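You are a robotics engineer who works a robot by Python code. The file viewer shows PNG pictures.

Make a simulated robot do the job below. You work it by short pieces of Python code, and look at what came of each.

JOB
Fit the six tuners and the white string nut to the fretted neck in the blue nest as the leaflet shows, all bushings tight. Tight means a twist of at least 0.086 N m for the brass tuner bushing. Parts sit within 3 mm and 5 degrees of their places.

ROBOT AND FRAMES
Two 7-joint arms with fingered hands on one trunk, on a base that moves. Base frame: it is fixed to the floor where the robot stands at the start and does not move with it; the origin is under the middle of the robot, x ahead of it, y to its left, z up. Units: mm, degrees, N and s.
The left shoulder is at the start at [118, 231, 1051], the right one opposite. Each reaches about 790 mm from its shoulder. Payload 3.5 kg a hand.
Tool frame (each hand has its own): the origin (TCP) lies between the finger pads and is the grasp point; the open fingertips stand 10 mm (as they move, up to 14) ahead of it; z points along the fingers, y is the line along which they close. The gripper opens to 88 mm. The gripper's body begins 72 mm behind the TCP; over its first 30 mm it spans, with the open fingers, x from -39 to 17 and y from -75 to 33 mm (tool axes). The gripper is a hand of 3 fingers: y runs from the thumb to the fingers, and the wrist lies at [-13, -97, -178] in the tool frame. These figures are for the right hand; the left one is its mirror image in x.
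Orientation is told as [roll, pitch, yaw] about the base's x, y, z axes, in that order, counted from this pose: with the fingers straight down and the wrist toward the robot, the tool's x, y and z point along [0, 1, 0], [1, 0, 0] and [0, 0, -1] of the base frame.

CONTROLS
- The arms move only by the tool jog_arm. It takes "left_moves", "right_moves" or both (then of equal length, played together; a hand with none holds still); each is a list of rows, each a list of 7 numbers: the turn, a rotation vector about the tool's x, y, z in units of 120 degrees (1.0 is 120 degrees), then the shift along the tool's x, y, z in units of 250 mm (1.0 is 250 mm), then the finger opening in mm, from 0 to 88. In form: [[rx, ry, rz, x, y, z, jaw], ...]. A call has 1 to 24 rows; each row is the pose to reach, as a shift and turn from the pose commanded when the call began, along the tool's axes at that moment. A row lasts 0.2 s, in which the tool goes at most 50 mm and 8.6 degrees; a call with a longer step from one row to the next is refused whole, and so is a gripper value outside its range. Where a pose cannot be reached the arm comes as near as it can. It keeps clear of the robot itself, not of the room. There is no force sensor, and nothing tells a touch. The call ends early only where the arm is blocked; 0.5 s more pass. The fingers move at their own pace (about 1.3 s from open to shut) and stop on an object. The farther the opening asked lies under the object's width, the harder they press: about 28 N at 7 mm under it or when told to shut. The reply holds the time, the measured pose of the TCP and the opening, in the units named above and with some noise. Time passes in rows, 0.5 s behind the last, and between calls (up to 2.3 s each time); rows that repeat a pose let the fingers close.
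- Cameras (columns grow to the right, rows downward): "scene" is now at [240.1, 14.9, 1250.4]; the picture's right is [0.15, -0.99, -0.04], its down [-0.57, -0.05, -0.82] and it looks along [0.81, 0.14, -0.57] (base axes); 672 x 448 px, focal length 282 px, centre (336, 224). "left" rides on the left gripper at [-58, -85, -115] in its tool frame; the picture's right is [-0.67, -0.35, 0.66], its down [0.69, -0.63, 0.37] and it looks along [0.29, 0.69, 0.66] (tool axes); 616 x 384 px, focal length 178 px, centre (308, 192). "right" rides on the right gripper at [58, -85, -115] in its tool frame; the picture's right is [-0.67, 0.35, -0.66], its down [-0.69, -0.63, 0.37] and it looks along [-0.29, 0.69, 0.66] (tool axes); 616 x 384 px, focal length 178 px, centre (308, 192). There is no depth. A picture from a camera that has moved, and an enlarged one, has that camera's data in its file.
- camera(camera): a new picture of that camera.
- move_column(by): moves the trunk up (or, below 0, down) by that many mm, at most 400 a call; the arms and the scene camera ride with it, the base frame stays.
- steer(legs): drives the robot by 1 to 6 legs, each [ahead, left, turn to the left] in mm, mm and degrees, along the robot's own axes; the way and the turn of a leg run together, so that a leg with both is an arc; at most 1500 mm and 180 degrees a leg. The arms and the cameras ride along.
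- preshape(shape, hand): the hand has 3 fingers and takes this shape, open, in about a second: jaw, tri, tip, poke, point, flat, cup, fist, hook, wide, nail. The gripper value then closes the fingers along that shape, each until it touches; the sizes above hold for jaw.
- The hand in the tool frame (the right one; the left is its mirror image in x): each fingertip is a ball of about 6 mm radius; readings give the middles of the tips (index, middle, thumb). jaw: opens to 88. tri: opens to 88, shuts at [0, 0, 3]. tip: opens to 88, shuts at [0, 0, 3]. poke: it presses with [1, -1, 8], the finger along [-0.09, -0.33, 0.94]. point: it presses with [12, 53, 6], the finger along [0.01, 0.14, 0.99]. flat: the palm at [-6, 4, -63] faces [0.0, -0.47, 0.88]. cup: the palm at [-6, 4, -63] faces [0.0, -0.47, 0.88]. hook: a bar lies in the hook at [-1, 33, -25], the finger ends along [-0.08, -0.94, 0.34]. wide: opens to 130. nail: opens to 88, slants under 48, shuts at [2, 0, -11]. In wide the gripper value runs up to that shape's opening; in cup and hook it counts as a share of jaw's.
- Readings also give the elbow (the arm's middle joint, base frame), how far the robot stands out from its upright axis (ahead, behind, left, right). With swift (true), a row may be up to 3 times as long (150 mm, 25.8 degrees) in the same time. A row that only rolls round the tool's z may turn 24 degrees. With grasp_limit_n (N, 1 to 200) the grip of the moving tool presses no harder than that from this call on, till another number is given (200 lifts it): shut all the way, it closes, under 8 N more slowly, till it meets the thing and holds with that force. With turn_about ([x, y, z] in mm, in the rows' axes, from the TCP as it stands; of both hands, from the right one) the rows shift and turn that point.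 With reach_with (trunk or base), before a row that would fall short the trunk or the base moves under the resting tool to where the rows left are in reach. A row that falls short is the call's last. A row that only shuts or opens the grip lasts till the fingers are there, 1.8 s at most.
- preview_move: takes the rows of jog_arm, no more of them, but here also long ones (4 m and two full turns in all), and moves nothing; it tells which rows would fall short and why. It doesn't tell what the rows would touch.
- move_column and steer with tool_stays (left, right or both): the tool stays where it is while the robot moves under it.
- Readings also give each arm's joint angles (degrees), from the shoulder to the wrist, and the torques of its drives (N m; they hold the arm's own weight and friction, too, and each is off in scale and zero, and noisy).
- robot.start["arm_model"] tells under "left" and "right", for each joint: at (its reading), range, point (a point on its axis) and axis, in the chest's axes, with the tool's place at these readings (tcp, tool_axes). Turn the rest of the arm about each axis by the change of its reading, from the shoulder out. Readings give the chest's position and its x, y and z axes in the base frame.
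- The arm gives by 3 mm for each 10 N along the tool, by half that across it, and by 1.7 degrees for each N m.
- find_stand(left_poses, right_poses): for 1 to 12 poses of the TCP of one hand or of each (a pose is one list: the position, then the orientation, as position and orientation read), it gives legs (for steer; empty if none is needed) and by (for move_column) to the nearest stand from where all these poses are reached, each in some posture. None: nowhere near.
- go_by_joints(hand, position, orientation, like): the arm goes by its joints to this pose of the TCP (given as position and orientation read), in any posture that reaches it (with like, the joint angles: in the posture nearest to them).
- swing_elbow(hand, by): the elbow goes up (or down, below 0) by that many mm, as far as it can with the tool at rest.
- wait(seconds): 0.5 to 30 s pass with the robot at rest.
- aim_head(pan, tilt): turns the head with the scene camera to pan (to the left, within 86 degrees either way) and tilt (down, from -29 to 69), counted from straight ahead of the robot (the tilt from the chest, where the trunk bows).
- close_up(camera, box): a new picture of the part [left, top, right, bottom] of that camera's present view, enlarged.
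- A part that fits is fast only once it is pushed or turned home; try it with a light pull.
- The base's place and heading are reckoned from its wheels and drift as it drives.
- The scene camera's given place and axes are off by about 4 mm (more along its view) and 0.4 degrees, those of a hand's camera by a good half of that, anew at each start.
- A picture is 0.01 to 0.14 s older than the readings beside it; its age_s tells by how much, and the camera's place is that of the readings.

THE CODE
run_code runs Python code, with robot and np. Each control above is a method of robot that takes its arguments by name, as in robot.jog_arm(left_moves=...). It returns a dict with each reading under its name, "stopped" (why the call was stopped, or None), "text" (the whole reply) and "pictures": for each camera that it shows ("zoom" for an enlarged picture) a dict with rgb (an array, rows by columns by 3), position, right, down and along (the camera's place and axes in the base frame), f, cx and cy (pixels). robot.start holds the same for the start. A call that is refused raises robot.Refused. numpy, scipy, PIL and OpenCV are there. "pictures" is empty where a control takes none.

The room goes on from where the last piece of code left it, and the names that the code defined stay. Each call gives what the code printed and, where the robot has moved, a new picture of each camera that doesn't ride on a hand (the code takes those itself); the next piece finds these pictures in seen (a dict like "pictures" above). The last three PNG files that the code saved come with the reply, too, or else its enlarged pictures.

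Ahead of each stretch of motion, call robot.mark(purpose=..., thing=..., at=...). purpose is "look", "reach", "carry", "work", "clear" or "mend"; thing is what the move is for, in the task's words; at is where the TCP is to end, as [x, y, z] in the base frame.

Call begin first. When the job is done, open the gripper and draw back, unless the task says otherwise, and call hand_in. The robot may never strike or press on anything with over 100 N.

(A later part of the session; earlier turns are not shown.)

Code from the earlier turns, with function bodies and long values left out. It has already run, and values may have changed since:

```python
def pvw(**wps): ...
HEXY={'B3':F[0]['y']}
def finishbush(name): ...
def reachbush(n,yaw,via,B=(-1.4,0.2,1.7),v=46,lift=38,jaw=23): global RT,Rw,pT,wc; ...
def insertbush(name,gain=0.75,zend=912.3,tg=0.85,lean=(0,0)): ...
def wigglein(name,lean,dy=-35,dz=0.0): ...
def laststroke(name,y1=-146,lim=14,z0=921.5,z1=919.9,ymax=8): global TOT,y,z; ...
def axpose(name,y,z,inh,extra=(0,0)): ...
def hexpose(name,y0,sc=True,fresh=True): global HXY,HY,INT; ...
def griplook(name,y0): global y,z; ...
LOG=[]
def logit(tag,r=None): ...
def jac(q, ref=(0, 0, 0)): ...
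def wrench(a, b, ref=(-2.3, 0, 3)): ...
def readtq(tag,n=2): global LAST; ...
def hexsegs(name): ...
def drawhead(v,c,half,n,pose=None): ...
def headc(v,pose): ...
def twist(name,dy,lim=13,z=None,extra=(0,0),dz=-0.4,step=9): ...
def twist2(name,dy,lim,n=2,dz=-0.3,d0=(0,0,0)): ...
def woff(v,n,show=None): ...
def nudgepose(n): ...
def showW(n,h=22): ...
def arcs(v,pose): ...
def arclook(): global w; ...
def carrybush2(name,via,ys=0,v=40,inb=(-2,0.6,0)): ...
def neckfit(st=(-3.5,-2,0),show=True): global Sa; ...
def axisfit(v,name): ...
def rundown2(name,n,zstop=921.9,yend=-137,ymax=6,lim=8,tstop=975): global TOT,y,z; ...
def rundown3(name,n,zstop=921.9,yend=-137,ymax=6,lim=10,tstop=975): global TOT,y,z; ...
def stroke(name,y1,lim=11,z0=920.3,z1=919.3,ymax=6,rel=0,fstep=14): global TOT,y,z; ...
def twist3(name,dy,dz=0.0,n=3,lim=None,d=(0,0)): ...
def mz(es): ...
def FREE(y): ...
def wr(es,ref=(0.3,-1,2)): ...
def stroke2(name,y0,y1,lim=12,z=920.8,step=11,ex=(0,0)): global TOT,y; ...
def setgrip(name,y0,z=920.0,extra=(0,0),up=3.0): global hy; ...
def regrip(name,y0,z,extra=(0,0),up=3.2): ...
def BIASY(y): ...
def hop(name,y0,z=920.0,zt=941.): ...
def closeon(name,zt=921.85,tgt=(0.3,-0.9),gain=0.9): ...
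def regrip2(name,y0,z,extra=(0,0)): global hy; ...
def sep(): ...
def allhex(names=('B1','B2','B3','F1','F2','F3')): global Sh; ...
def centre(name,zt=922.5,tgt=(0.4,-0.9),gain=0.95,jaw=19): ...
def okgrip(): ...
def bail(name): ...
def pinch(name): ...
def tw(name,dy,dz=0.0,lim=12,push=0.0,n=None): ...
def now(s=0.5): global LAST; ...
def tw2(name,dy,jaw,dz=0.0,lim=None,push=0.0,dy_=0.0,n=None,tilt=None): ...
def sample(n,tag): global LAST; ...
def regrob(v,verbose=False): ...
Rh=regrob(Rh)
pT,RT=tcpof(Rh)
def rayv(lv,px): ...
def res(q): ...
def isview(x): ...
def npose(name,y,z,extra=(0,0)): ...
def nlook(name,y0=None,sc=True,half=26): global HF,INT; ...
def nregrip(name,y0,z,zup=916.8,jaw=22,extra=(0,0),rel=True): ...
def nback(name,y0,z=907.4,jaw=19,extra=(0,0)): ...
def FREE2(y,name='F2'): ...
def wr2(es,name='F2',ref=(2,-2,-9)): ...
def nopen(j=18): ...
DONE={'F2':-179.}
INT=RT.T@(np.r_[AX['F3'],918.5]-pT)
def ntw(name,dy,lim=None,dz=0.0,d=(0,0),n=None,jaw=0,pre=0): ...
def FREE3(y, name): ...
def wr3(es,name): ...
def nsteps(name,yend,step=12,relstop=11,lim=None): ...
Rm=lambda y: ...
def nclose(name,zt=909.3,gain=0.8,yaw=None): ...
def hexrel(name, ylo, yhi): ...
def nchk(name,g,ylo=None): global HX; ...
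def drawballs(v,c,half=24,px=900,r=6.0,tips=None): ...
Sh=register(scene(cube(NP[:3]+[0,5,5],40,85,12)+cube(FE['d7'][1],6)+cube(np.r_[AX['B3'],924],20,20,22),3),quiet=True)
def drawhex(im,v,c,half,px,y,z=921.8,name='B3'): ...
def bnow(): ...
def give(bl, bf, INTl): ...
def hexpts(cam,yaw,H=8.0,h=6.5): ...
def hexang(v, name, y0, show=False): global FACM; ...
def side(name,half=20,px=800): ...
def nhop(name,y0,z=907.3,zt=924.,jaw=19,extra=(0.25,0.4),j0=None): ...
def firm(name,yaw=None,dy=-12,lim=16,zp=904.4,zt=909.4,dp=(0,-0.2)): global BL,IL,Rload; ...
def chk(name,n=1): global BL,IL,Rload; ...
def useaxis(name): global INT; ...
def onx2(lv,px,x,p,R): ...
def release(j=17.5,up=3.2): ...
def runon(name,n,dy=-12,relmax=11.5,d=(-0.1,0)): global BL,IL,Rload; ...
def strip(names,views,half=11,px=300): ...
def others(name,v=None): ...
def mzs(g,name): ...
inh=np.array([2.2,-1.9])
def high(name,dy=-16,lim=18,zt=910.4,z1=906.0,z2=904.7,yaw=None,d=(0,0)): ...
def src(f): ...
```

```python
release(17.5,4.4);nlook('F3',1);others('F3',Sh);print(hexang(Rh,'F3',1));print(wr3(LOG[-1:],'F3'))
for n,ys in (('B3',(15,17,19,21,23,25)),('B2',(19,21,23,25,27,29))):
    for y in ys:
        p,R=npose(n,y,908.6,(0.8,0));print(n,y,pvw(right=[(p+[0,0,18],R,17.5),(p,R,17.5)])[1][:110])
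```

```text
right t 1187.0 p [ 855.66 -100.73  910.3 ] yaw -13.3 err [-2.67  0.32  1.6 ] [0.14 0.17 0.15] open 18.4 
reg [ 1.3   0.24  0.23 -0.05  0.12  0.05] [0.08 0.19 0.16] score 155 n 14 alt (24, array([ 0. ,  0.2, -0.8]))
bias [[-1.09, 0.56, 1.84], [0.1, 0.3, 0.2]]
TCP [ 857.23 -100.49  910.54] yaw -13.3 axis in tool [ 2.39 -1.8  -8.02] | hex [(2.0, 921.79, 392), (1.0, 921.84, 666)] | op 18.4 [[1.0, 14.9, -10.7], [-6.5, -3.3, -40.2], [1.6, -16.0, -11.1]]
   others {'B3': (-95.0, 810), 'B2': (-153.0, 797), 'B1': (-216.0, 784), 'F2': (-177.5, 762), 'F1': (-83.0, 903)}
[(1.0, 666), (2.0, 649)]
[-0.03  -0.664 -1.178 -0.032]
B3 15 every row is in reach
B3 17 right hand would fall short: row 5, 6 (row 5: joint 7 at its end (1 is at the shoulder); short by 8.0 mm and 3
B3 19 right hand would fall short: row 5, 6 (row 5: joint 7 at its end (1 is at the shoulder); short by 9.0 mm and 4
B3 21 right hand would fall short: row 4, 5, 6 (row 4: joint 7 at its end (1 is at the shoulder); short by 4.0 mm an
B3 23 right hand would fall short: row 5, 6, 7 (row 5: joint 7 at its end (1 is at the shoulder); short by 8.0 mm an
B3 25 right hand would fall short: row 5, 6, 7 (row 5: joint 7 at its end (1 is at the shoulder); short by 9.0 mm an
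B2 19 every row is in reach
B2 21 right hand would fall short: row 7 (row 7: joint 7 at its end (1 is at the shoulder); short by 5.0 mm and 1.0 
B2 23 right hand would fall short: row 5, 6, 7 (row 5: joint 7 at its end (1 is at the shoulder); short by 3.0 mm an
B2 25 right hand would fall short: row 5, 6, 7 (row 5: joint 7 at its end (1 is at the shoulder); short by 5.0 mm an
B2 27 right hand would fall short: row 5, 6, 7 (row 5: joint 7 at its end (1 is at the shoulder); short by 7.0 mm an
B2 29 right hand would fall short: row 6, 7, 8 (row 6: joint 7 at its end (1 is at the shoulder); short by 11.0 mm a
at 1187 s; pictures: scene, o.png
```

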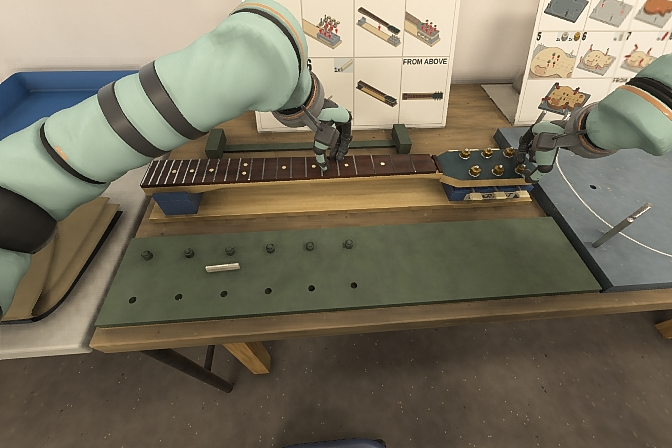

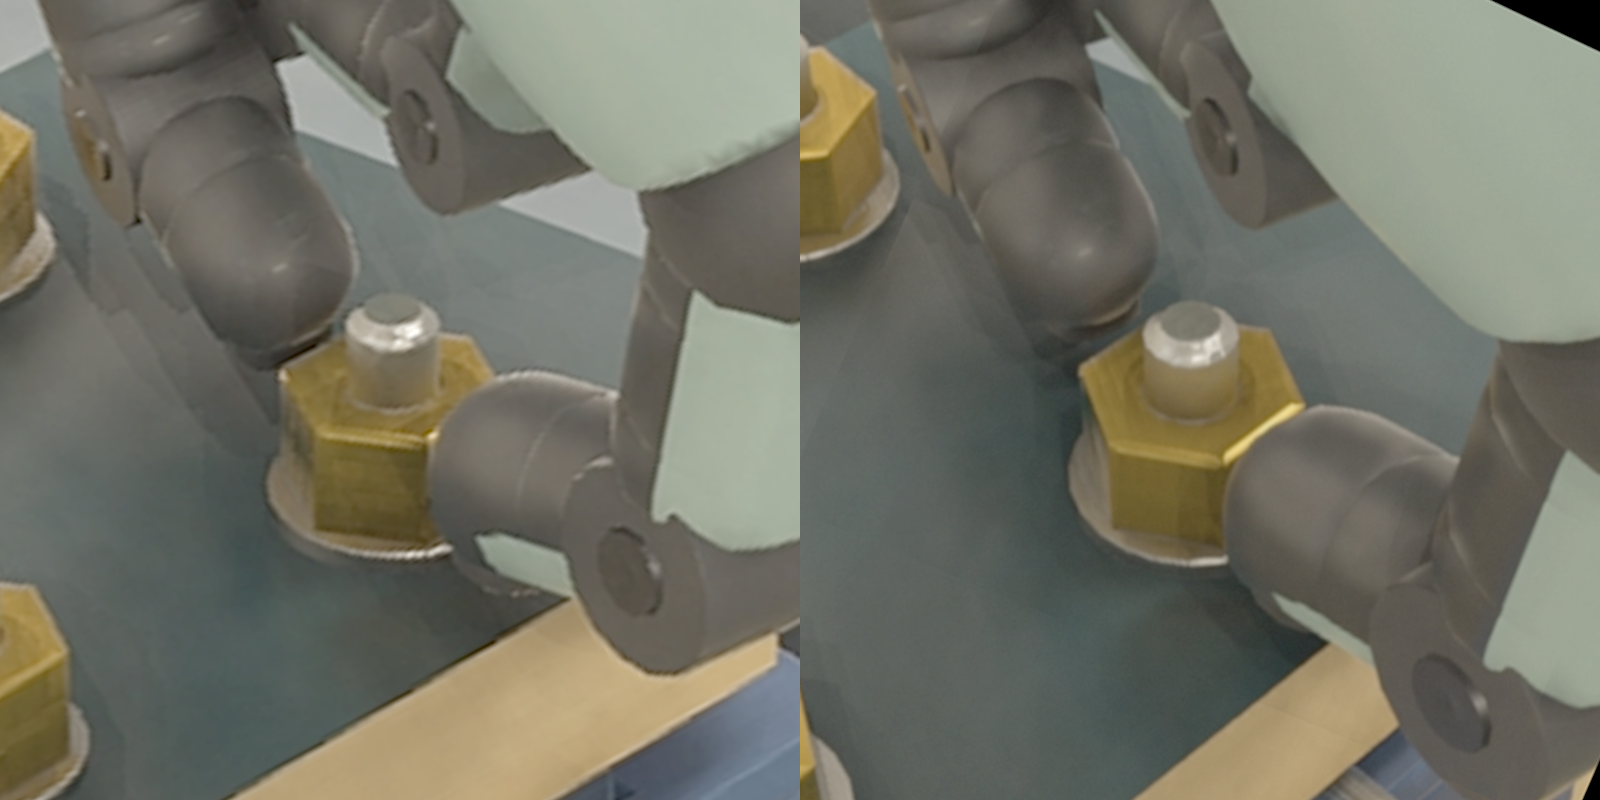

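```python
HEXY['F3']=-178.5;hexsegs('F3');DONE['F3']=-178.5;HEXY['B3']=-95.3;hexsegs('B3');HEXY['B2']=-153.;hexsegs('B2');HEXY['F1']=-83.5;hexsegs('F1');HEXY['F2']=-178.;hexsegs('F2')
nhop('B3',-32,z=908.7,jaw=17.5,extra=(0.6,0),j0=17.5)
useaxis('B3');others('B3',Sh)
```

```text
right t 1188.7 p [ 901.23 -101.06  908.8 ] yaw -31.9 err [-0.79 -0.41  0.1 ] [0.3  0.29 0.15] open 18.4 
[13.5, 0.07, 6.08, -1.95, -0.5, -0.17, -0.07] [124.4, 84.1, -111.0, 106.4, -134.2, 77.9, -115.1]
reg [ 1.27  0.35  0.02 -0.08  0.03  0.06] [0.15 0.12 0.09] score 142 n 15 alt None
bias [[0.27, -0.2, 0.93], [0.22, 0.32, 0.21]]
TCP [ 902.29 -100.85  909.63] yaw -31.8 axis in tool [ 1.39 -3.49 -8.97] | hex [(-100.3, 921.62, 116), (-95.8, 921.93, 557)] | op 18.4 [[1.0, 14.9, -10.7], [-6.5, -3.3, -40.2], [1.6, -16.0, -11.1]]
[array([900.37, -98.18]), array([899.9 , -98.28])]
axis [899.9  -98.28] in tool [ 0.93 -3.13 -8.96]
   others {'B2': (-153.0, 730), 'B1': (-216.5, 758), 'F3': (-179.5, 854), 'F2': (-177.5, 733), 'F1': (-82.0, 851)}
at 1189 s; pictures: scene, o.png
```

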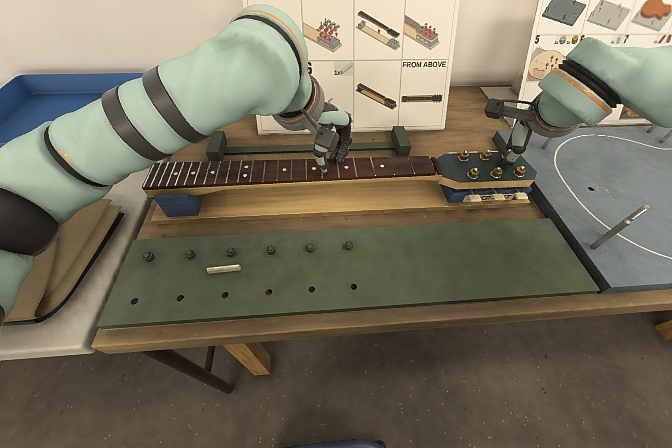

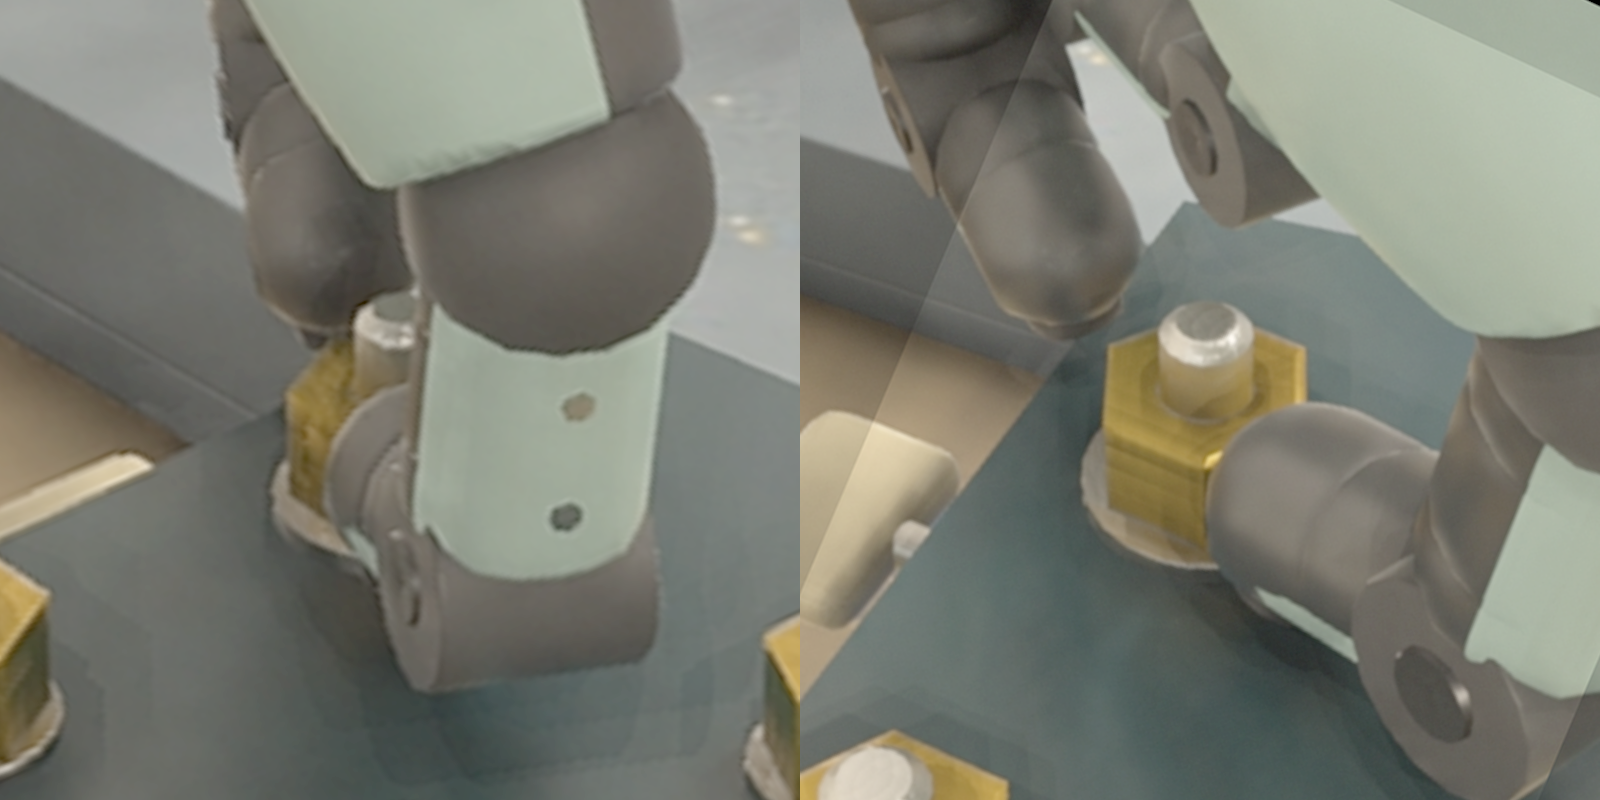

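```python
high('B3',dy=-18,zt=910.6,z2=904.5)
```

```text
right t 1190.2 p [ 899.22 -100.63  911.  ] yaw -31.9 err [-1.43  0.35  1.56] [0.3  0.29 0.15] open 9.6 
   closed [[3.0, 8.7, -10.3], [-6.7, -2.9, -44.7], [2.3, -11.9, -12.0]] sep 20.6 OK
right t 1190.7 p [ 899.75 -100.22  909.7 ] yaw -32.8 err [-0.86  0.76  3.7 ] [0.39 0.23 0.26] open 9.6 
    [[3.0, 8.7, -10.3], [2.3, -11.9, -12.0]] sep 20.6 [9.23, -1.55, 4.69, -0.21, 0.54, -0.17, 0.03]
right t 1192.0 p [899.45 -98.14 911.2 ] yaw -50.9 err [-0.47  2.68  6.7 ] [0.5  0.02 0.16] open 6.4 
    [[2.5, 6.0, -12.2], [1.6, -7.6, -13.8]] sep 13.6 [6.79, -1.1, 2.97, 1.47, 1.91, 0.91, -0.2]
B3 nhold mean [ 6.895 -1.36   2.675  1.315  1.695  0.665 -0.19 ] sd [0.148 0.368 0.417 0.219 0.304 0.346 0.014]
    [[3.8, 5.8, -12.0], [2.2, -8.0, -13.9]] sep 13.8 op 5.7 z [898.6 -98.7 911.3]
   Mz each [ 0.08 -0.01] corrected 0.011 F [-2.5 -5.6 12.6] idx x 3.1 th x 1.9
reg [ 0.16 -1.13 -0.78 -0.02  0.02  0.05] [0.16 0.12 0.09] score 134 n 15 alt None
bias [[-0.95, 0.88, 6.12], [0.26, -0.01, 0.11]]
TCP [898.97 -99.94 910.62] yaw -50.9 axis in tool [ 2.11 -0.94 -7.9 ] | hex [(-40.49999999999999, 922.23, 205)] | op 5.7 [[3.8, 5.8, -12.0], [-6.8, -1.7, -49.6], [2.2, -8.0, -13.9]]
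   ==> hex -42.0 (score 195) rel 8.9 wrench [-2.461 -5.56  12.657  0.035] tips x 3.8 2.2 sep 13.8 TCP z 910.62 gauge 0.000
   others {'B2': (-151.5, 777), 'B1': (-215.0, 776), 'F3': (-178.5, 861), 'F2': (-177.0, 782), 'F1': (-82.0, 866)}
at 1192 s; pictures: scene, o.png
```

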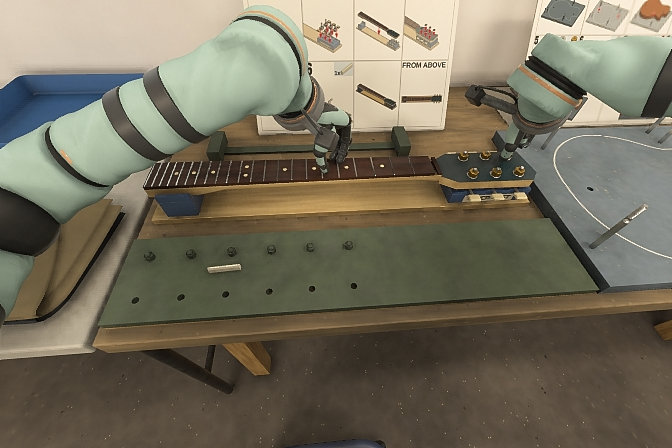

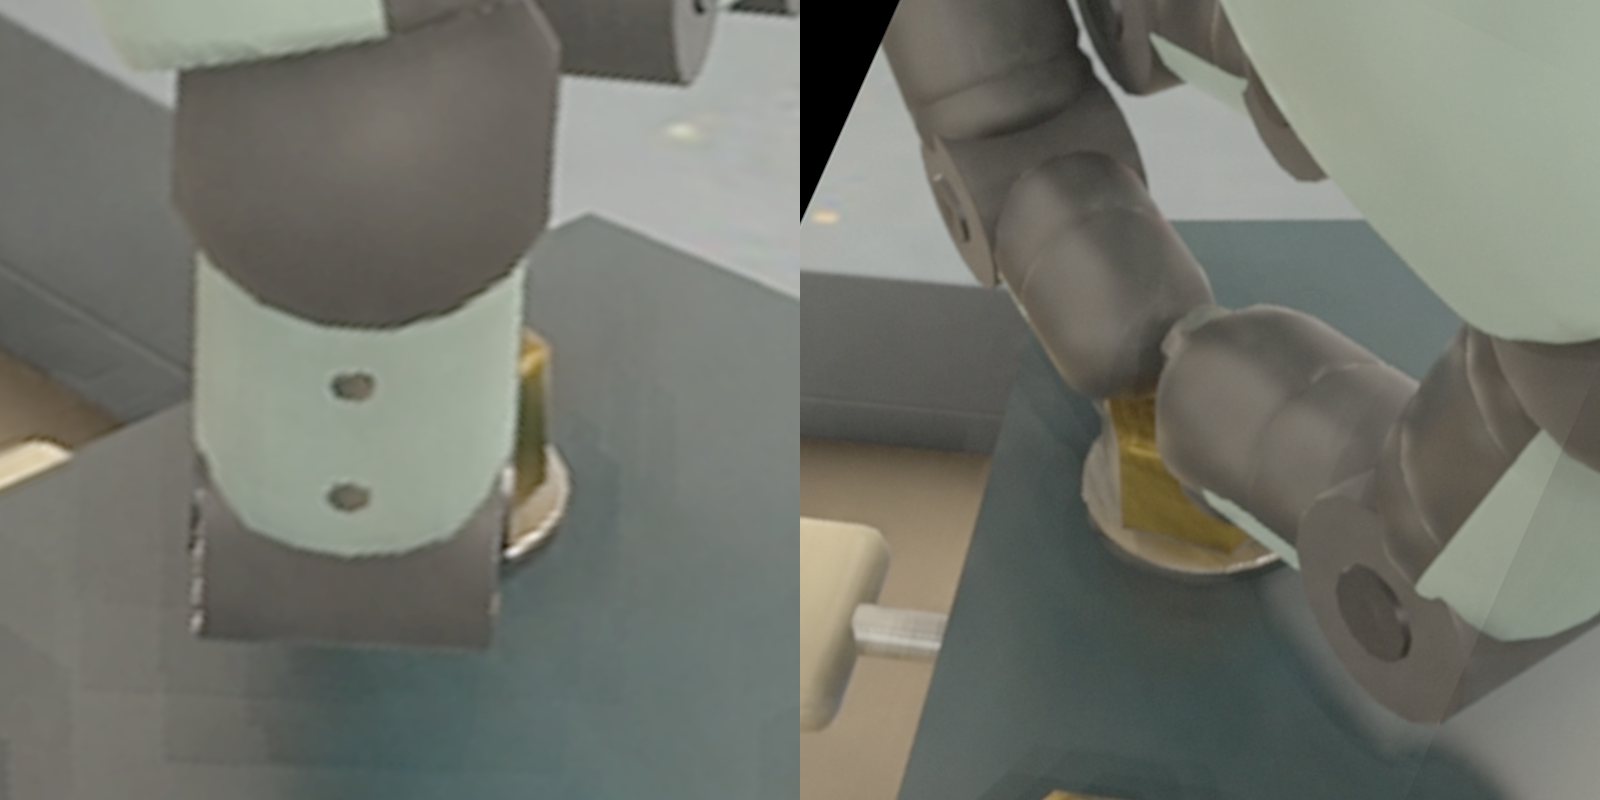

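```python
release(17.5,4.2);nlook('B3',-40);others('B3',Sh);print(hexang(Rh,'B3',-40));print(wr3(LOG[-1:],'B3'))
```

```text
right t 1194.4 p [897.19 -99.09 909.9 ] yaw -50.9 err [-2.74  1.74  1.2 ] [-0.06  0.08  0.05] open 16.8 
reg [ 0.8  -0.87 -0.5  -0.07  0.04  0.1 ] [0.15 0.11 0.09] score 142 n 15 alt None
bias [[-1.29, 0.2, 1.24], [-0.13, 0.12, 0.14]]
TCP [ 898.63 -100.63  909.94] yaw -50.8 axis in tool [ 2.77 -1.2  -8.62] | hex [(-14.5, 922.43, 41), (-40.0, 921.93, 474)] | op 16.8 [[1.9, 15.0, -9.5], [-6.8, -3.8, -43.0], [1.9, -14.5, -11.9]]
   others {'B2': (-152.5, 745), 'B1': (-215.5, 742), 'F3': (-179.0, 852), 'F2': (-178.0, 762), 'F1': (-82.5, 883)}
[(-39.0, 481), (-40.0, 474)]
[-0.115  0.42   0.486  0.014]
at 1194 s; pictures: scene, o.png
```

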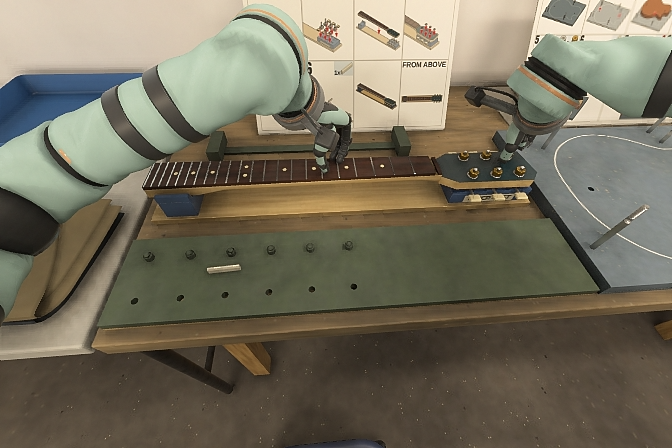

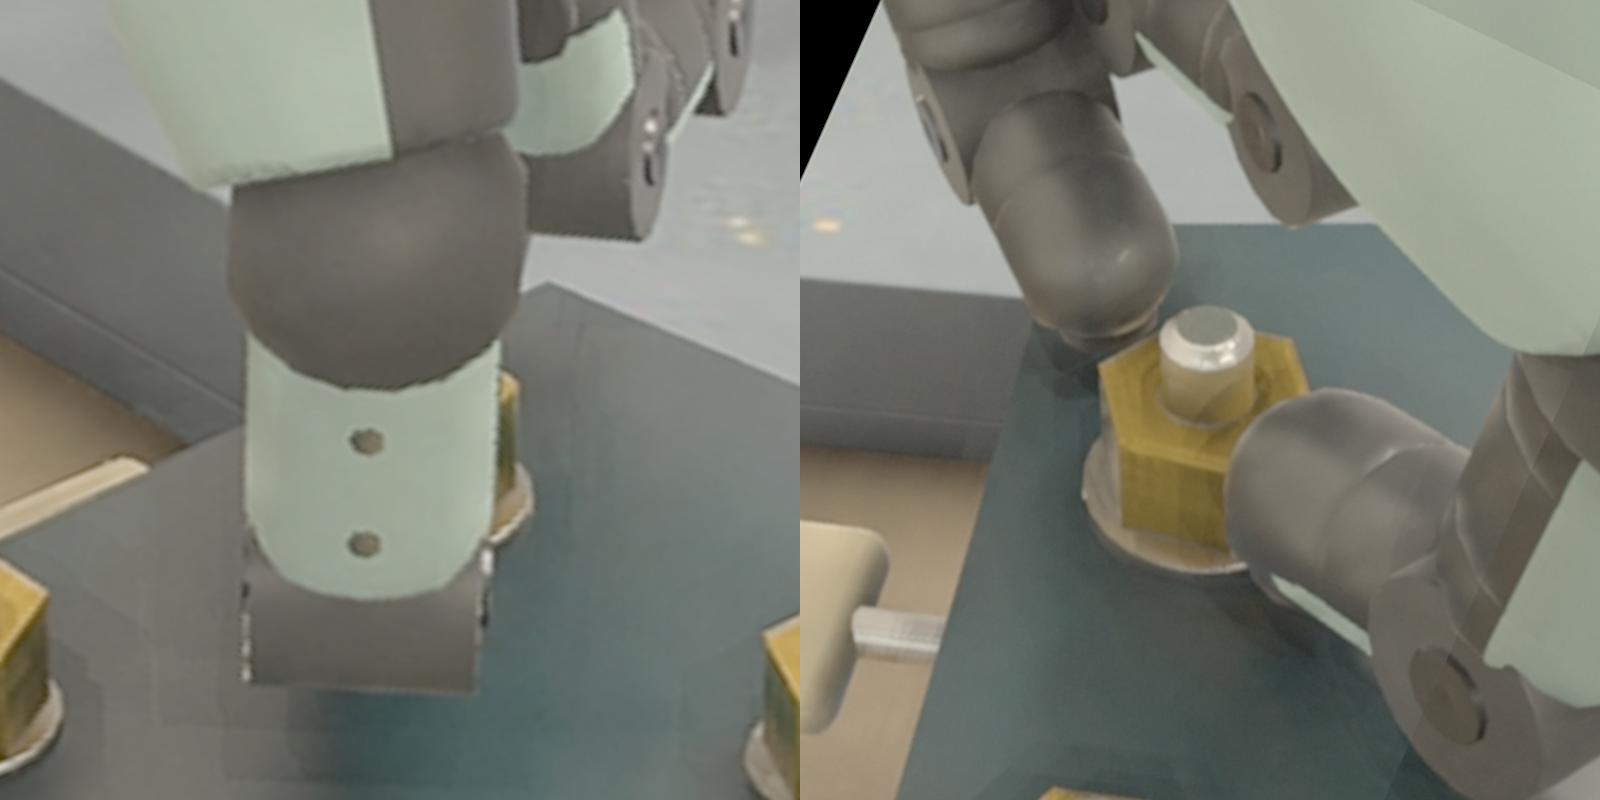

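```python
HEXY['B3']=-99.5;hexsegs('B3')
nback('B3',-36,z=908.3,jaw=17.5,extra=(0.6,0))
nlook('B3',-40,sc=False);useaxis('B3')
```

```text
right t 1195.5 p [ 900.84 -101.13  909.  ] yaw -35.6 err [-1.02 -0.49  0.7 ] [0.32 0.27 0.35] open 17.5 
[14.04, 0.43, 6.93, -1.59, -0.37, -0.14, -0.01]
reg [ 0.04 -0.38  0.13 -0.07  0.06 -0.09] [0.14 0.11 0.08] score 143 n 15 alt None
bias [[-0.84, -0.51, 0.46], [0.25, 0.33, 0.26]]
TCP [ 901.03 -101.15  908.76] yaw -35.7 axis in tool [ 2.11 -2.7  -9.82] | hex [(-40.5, 922.03, 608)] | op 17.5 [[1.9, 15.0, -9.5], [-8.0, -4.2, -40.1], [1.9, -14.5, -11.9]]
axis [899.63 -97.64] in tool [ 2.03 -2.91 -9.83]
at 1195 s; pictures: scene, o.png
```

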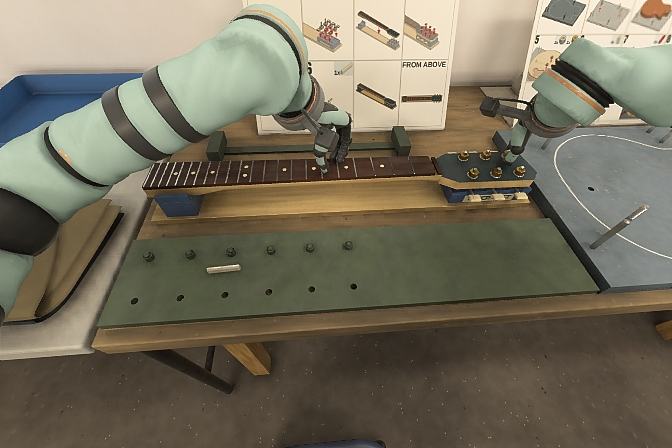

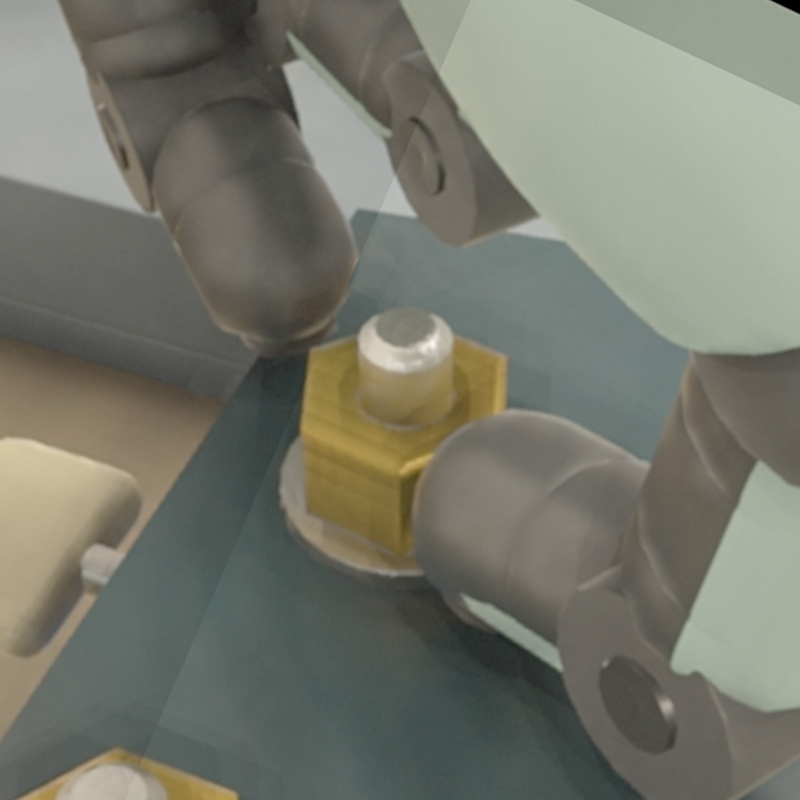

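```python
INT[:2]=[1.9,-2.4]
high('B3',dy=-17,zt=pT[2]+0.55,z2=904.5)
```

```text
right t 1197.0 p [ 899.27 -101.44  910.6 ] yaw -35.9 err [-2.13 -0.84  1.87] [0.4  0.21 0.16] open 8.6 
   closed [[3.6, 9.3, -9.1], [-7.8, -3.9, -44.8], [1.7, -13.1, -12.3]] sep 22.4 OK
right t 1197.4 p [ 899.37 -101.42  910.3 ] yaw -36.8 err [-1.99 -0.82  4.3 ] [-0.04  0.28  0.24] open 8.7 
    [[3.6, 9.3, -9.1], [1.2, -12.3, -11.5]] sep 21.6 [9.5, -0.34, 4.47, -0.03, 0.52, 0.11, -0.14]
right t 1198.5 p [899.41 -98.97 910.2 ] yaw -53.4 err [-1.32  1.42  5.7 ] [ 0.12 -0.16  0.56] open 7.0 
    [[2.6, 8.3, -11.5], [-1.2, -10.8, -13.4]] sep 19.1 [8.66, -1.62, 3.66, 0.49, 1.21, 0.16, 0.02]
B3 nhold mean [ 8.68  -1.205  3.44   0.655  1.21   0.205  0.02 ] sd [0.028 0.587 0.311 0.233 0.    0.064 0.   ]
    [[2.6, 8.3, -11.5], [0.1, -11.1, -13.2]] sep 19.4 op 7.0 z [899.4 -99.  910.2]
   Mz each [0.15 0.16] corrected 0.163 F [ 0.7 -3.6 11.7] idx x 2.6 th x -0.5
reg [ 0.07 -0.44 -0.13 -0.04  0.02  0.06] [0.15 0.11 0.1 ] score 129 n 15 alt None
bias [[-0.59, 0.5, 5.15], [-0.06, -0.12, 0.62]]
TCP [900.14 -99.88 909.65] yaw -53.4 axis in tool [ 1.08 -1.6  -8.92] | hex [(-39.99999999999999, 921.63, 292)] | op 7.0 [[2.6, 8.3, -11.5], [-7.1, -2.5, -49.9], [0.1, -11.1, -13.2]]
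   ==> hex -40.0 (score 293) rel 13.4 wrench [ 0.695 -3.599 11.724  0.156] tips x 2.6 0.1 sep 19.4 TCP z 909.65 gauge 0.062
   others {'B2': (-152.0, 745), 'B1': (-214.5, 769), 'F3': (-178.0, 850), 'F2': (-177.5, 766), 'F1': (-82.5, 870)}
at 1199 s; pictures: scene, o.png
```

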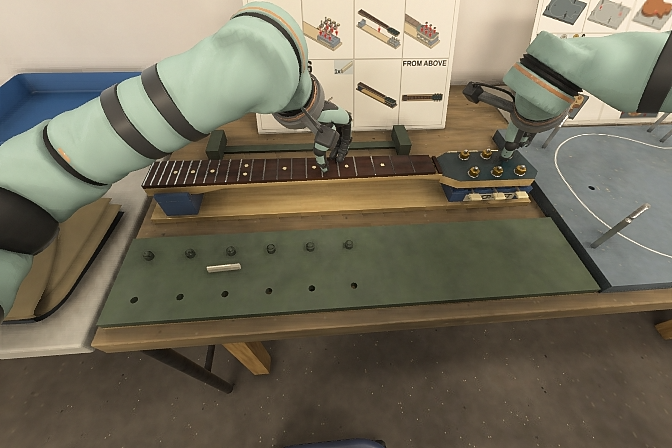

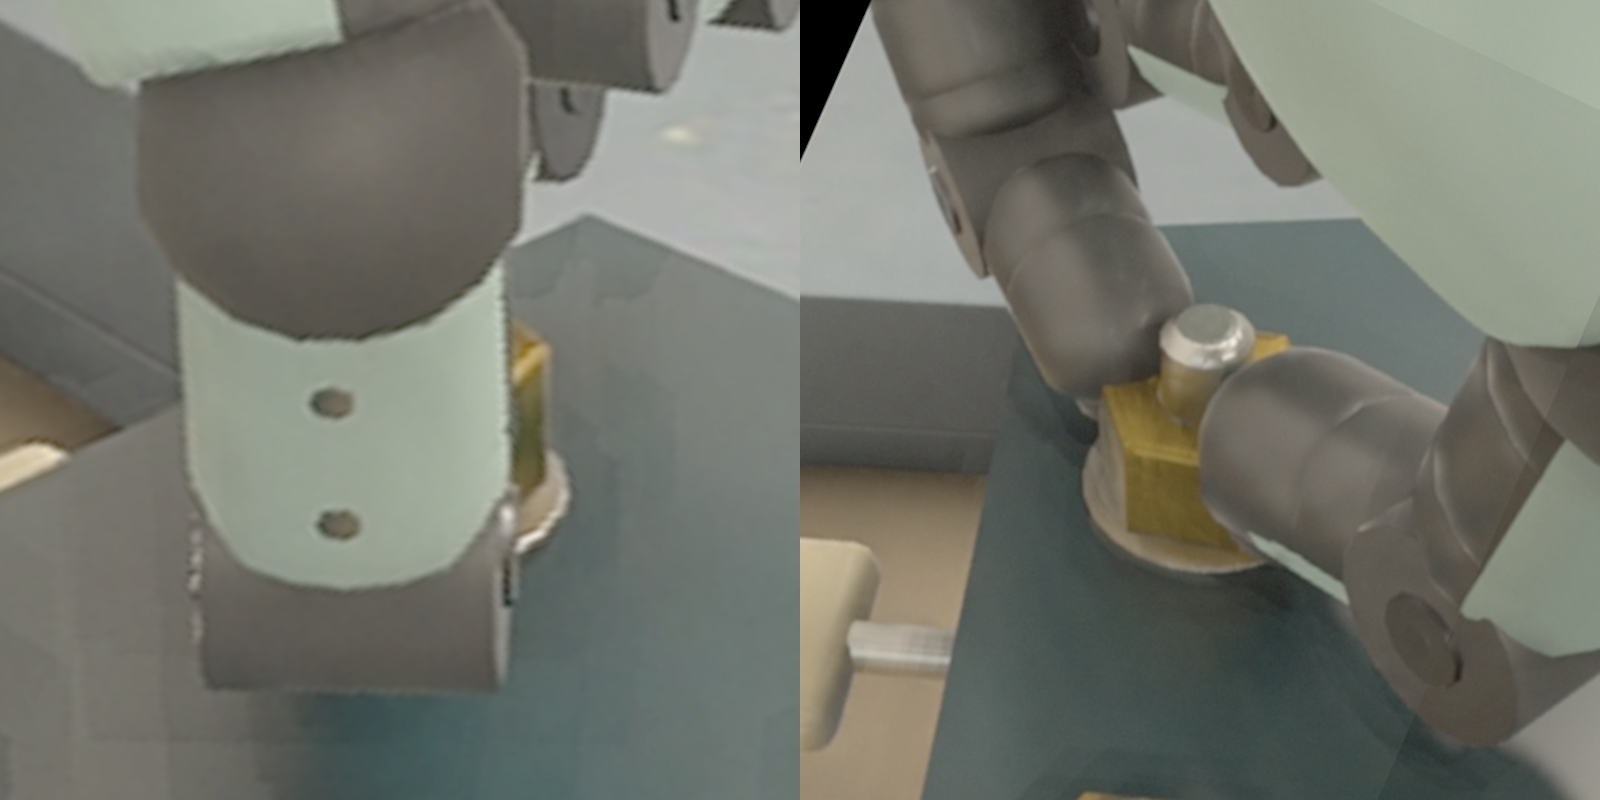

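```python
ntw('B3',-6,n=1,d=(0.2,0),dz=-0.2)
chk('B3',1);others('B3')
```

```text
right t 1199.7 p [899.6  -98.93 910.3 ] yaw -59.4 err [-1.09  1.22  6.  ] [0.22 0.01 0.65] open 6.6 
    [[2.6, 8.3, -11.5], [-0.4, -11.5, -13.3]] sep 19.8 [8.88, 0.31, 3.11, 0.3, 1.27, 1.01, -0.04]
B3 nhold mean [ 8.76   0.13   3.05   0.505  1.31   1.    -0.07 ] sd [0.17  0.255 0.085 0.29  0.057 0.014 0.042]
    [[2.6, 8.3, -11.5], [-0.4, -11.5, -13.3]] sep 19.8 op 6.5 z [899.6 -98.9 910.3]
   Mz each [0.22 0.17] corrected 0.147 F [-4.8 -3.6  9.5] idx x 2.6 th x -0.4
reg [ 0.59 -0.46 -0.58 -0.05  0.03 -0.03] [0.14 0.12 0.11] score 137 n 13 alt (89, array([-1.3, -1.3, -3.6]))
bias [[-0.49, 0.35, 5.53], [0.22, -0.04, 0.63]]
TCP [900.2  -99.8  909.83] yaw -59.4 axis in tool [ 0.79 -1.71 -8.73] | hex [(-43.999999999999986, 921.5, 287)] | op 6.5 [[2.6, 8.3, -11.5], [-7.1, -2.5, -49.9], [-0.4, -11.5, -13.3]]
   ==> hex -43.5 (score 280) rel 15.9 wrench [-4.742 -3.613  9.466  0.195] tips x 2.6 -0.4 sep 19.8 TCP z 909.83 gauge 0.117
   others {'B2': (-152.0, 753), 'B1': (-214.5, 799), 'F3': (-178.5, 874), 'F2': (-178.5, 755), 'F1': (-82.5, 898)}
at 1200 s; pictures: scene, o.png
```

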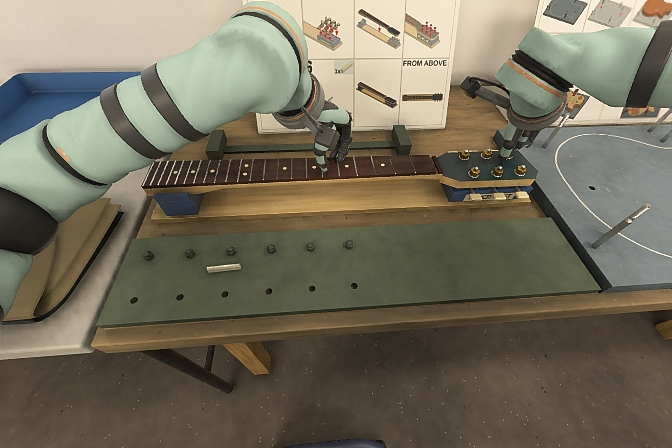

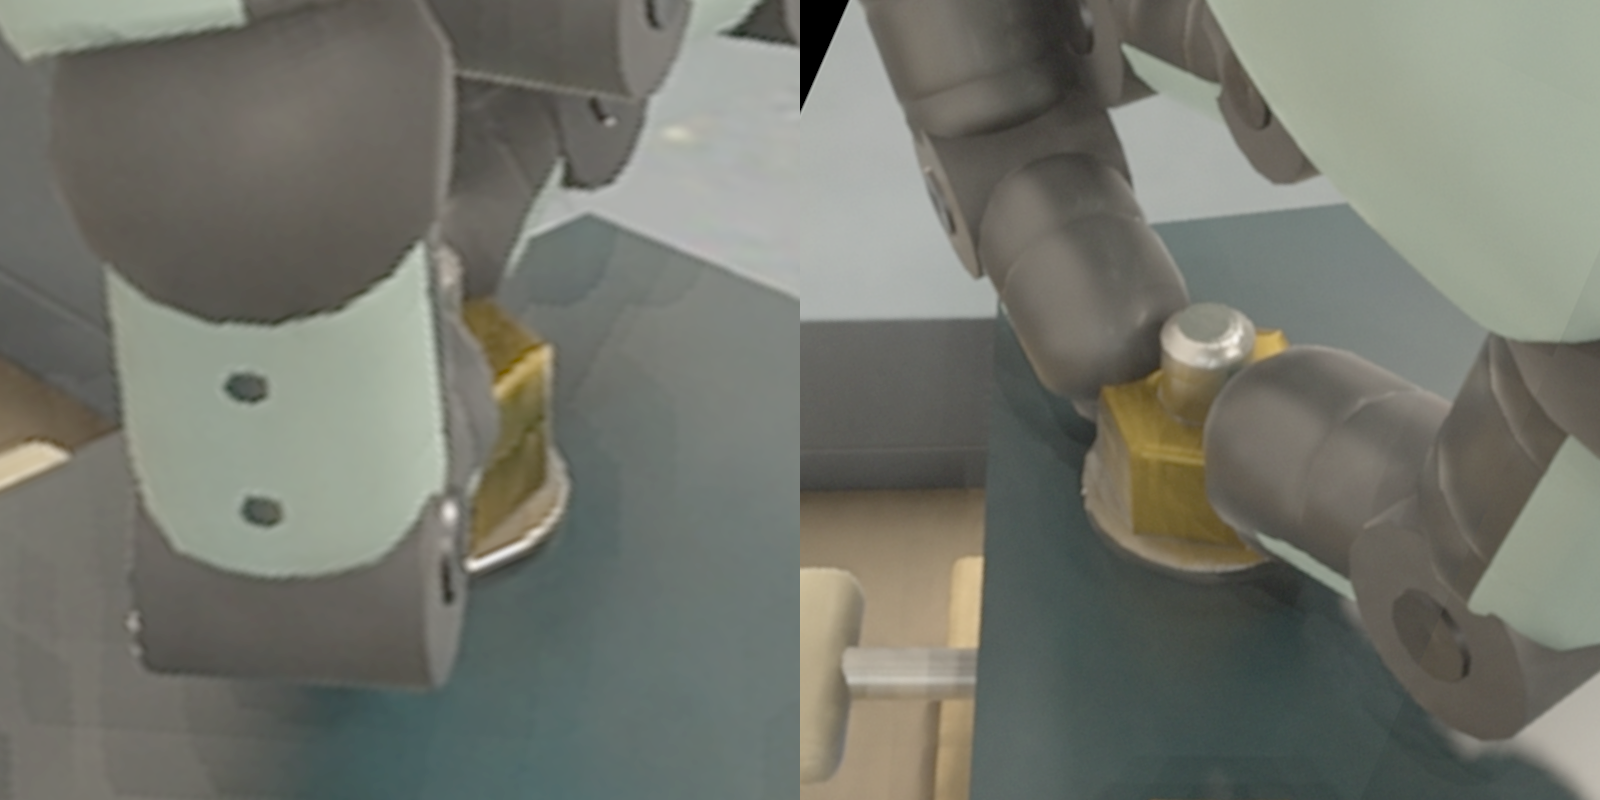

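```python
ntw('B3',-6,n=1,d=(-0.1,0))
chk('B3',1);others('B3')
```

```text
right t 1200.7 p [899.62 -99.03 910.3 ] yaw -65.2 err [-0.78  1.06  6.  ] [-0.01 -0.22  0.76] open 6.3 
    [[2.6, 8.3, -11.5], [-1.3, -10.9, -12.1]] sep 19.2 [9.53, 0.14, 2.72, -0.35, 1.21, 0.98, -0.05]
B3 nhold mean [ 9.345  0.245  3.07  -0.14   1.08   0.905  0.025] sd [0.262 0.148 0.495 0.297 0.184 0.106 0.106]
    [[2.6, 8.3, -11.5], [-1.3, -10.9, -12.1]] sep 19.2 op 6.3 z [899.6 -99.  910.3]
   Mz each [0.2  0.32] corrected 0.223 F [-3.9 -1.9  9.5] idx x 2.6 th x -1.3
reg [-1.12 -2.11 -1.62 -0.1  -0.    0.07] [0.14 0.15 0.13] score 119 n 10 alt (109, array([-0.1, -1.3, -0.1]))
bias [[-1.27, -0.76, 3.93], [0.05, 0.17, 0.62]]
TCP [ 899.12 -100.85  908.23] yaw -65.4 axis in tool [  1.95  -2.23 -10.36] | hex [(-47.999999999999986, 921.97, 244)] | op 6.3 [[2.6, 8.3, -11.5], [-7.1, -2.5, -49.9], [-1.3, -10.9, -12.1]]
   ==> hex -47.0 (score 236) rel 18.4 wrench [-3.924 -1.927  9.491  0.263] tips x 2.6 -1.3 sep 19.2 TCP z 908.23 gauge 0.146
   others {'B2': (-152.0, 744), 'B1': (-214.0, 782), 'F3': (-179.0, 863), 'F2': (-178.5, 741), 'F1': (-82.0, 885)}
at 1201 s; pictures: scene, o.png
```

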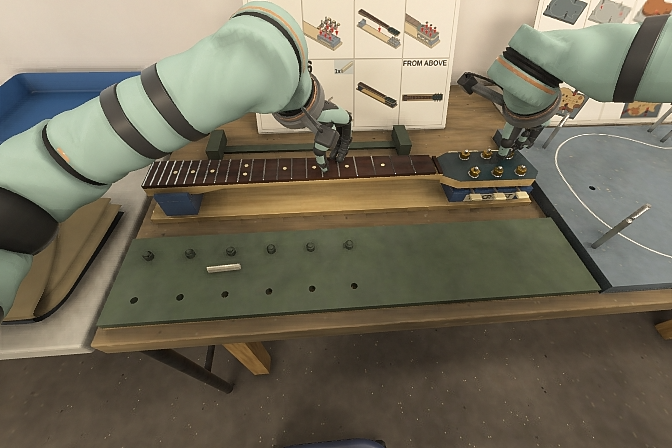

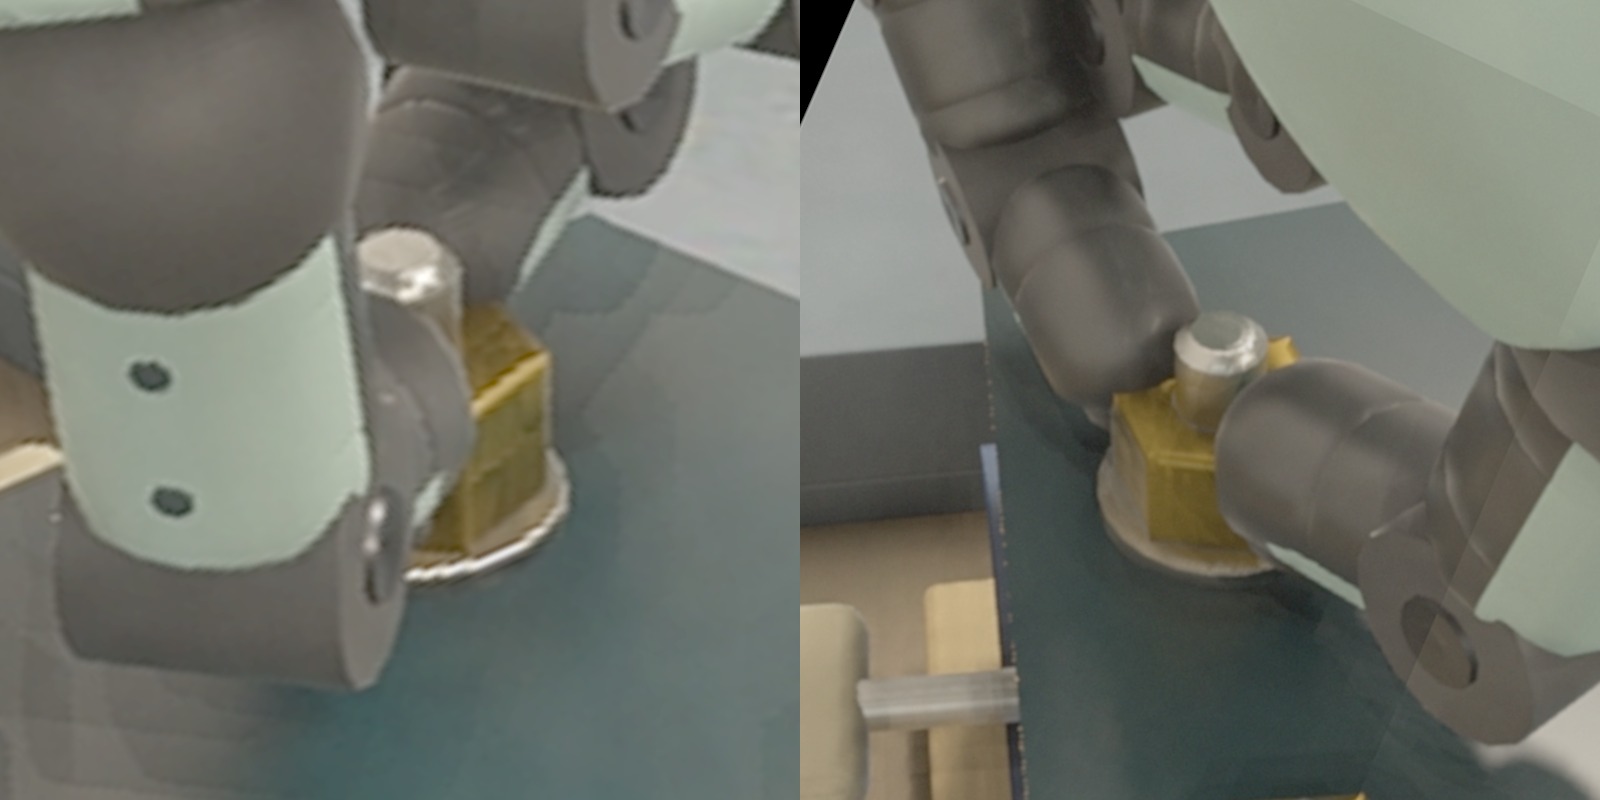

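```python
release(17.5,4.4);nlook('B3',-46);others('B3',Sh);print(hexang(Rh,'B3',-46),hexang(Sh,'B3',-46));print(wr3(LOG[-1:],'B3'))
```

```text
right t 1203.0 p [899.13 -99.12 910.3 ] yaw -65.9 err [-1.27  0.97  1.6 ] [0.31 0.03 0.05] open 18.1 
reg [-0.05 -0.77 -0.21 -0.09  0.    0.05] [0.13 0.12 0.14] score 120 n 15 alt None
bias [[-0.68, 0.14, 1.05], [0.22, 0.03, 0.11]]
TCP [899.72 -99.95 909.75] yaw -65.9 axis in tool [ 1.04 -1.73 -8.81] | hex [(-46.0, 921.86, 364), (-47.0, 921.94, 443)] | op 18.1 [[2.3, 14.9, -11.4], [-6.6, -3.4, -39.1], [2.4, -15.5, -11.3]]
   others {'B2': (-152.0, 724), 'B1': (-216.0, 758), 'F3': (-178.5, 828), 'F2': (-177.0, 749), 'F1': (-82.0, 873)}
[(-47.0, 443), (-46.5, 442)] [(-46.0, 364), (-46.0, 364)]
[-0.599  0.305 -0.891 -0.043]
at 1203 s; pictures: scene, o.png
```

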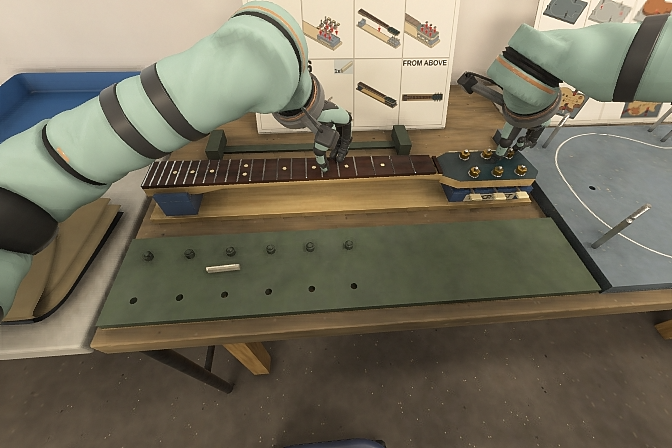

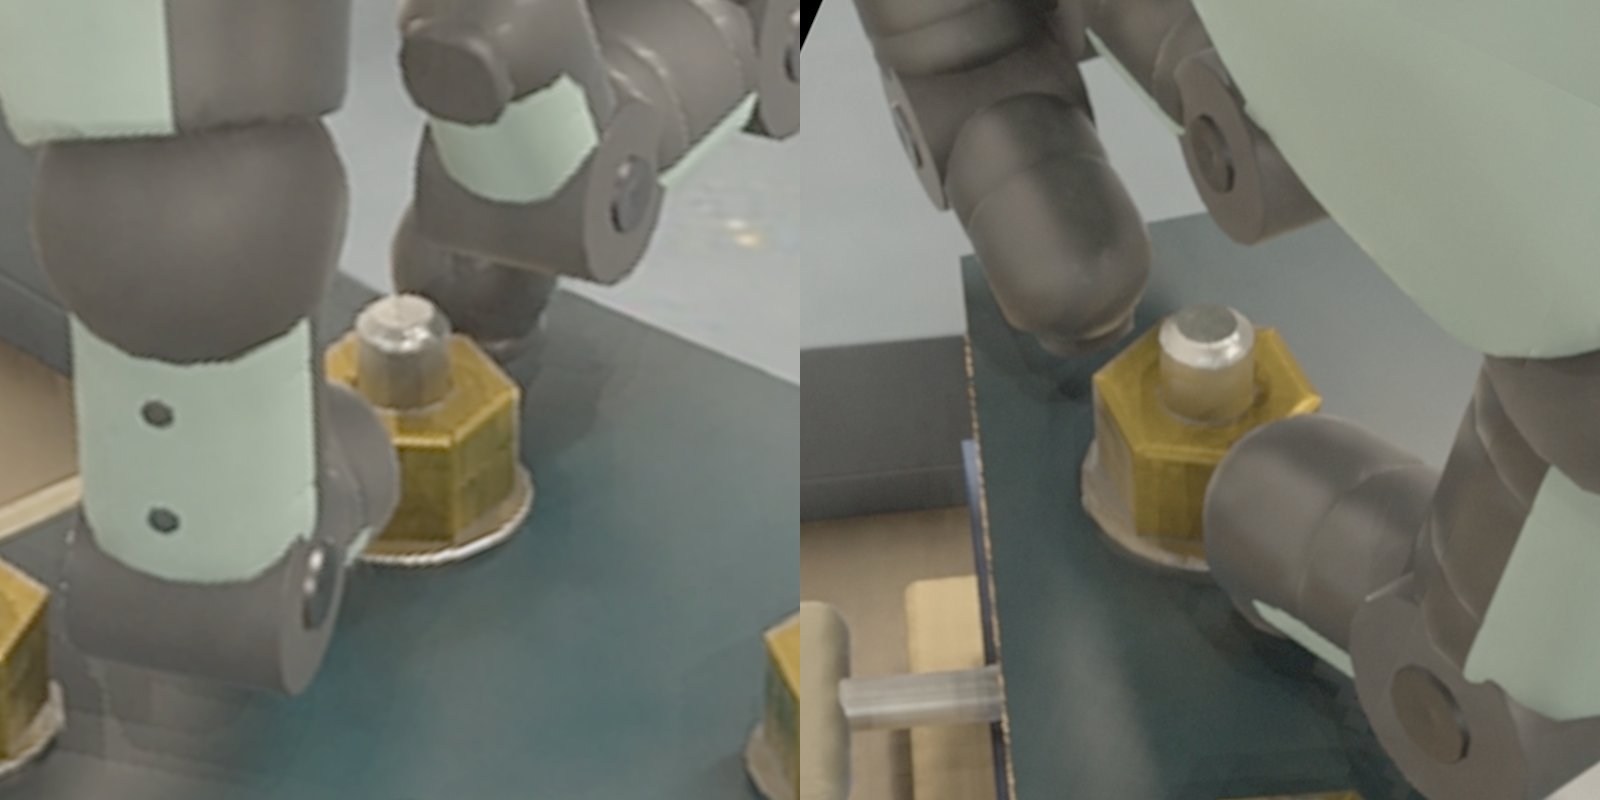

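```python
HEXY['B3']=-106.5;hexsegs('B3');DONE['B3']=-106.5;HEXY['B2']=-152.;hexsegs('B2');HEXY['F1']=-82.5;hexsegs('F1')
nhop('B2',-28.5,z=908.6,jaw=17.5,extra=(0.8,0),j0=17.5)
useaxis('B2');others('B2',Sh)
```

```text
right t 1204.8 p [900.85 -58.67 910.  ] yaw -28.5 err [-0.81  2.17  1.4 ] [-0.   -0.   -0.05] open 18.1 
[13.51, 0.58, 6.56, -1.82, -0.39, -0.15, 0.11] [125.6, 80.4, -110.5, 108.9, -135.1, 79.3, -112.5]
reg [ 0.28 -1.34 -0.64 -0.02 -0.07  0.01] [0.13 0.11 0.12] score 139 n 15 alt None
bias [[-0.18, 0.69, 0.94], [-0.02, -0.07, -0.04]]
TCP [901.48 -60.15 909.54] yaw -28.5 axis in tool [ 0.86 -2.8  -9.07] | hex [(-149.0, 922.14, 122), (-152.0, 921.97, 515)] | op 18.1 [[2.3, 14.9, -11.4], [-6.6, -3.4, -39.1], [2.4, -15.5, -11.3]]
[array([900.56, -58.26]), array([900.03, -58.19])]
axis [900.03 -58.19] in tool [ 1.03 -1.89 -9.04]
   others {'B3': (-106.5, 854), 'B1': (-215.5, 733), 'F3': (-178.0, 877), 'F2': (-178.0, 861), 'F1': (-82.0, 765)}
at 1205 s; pictures: scene, o.png
```

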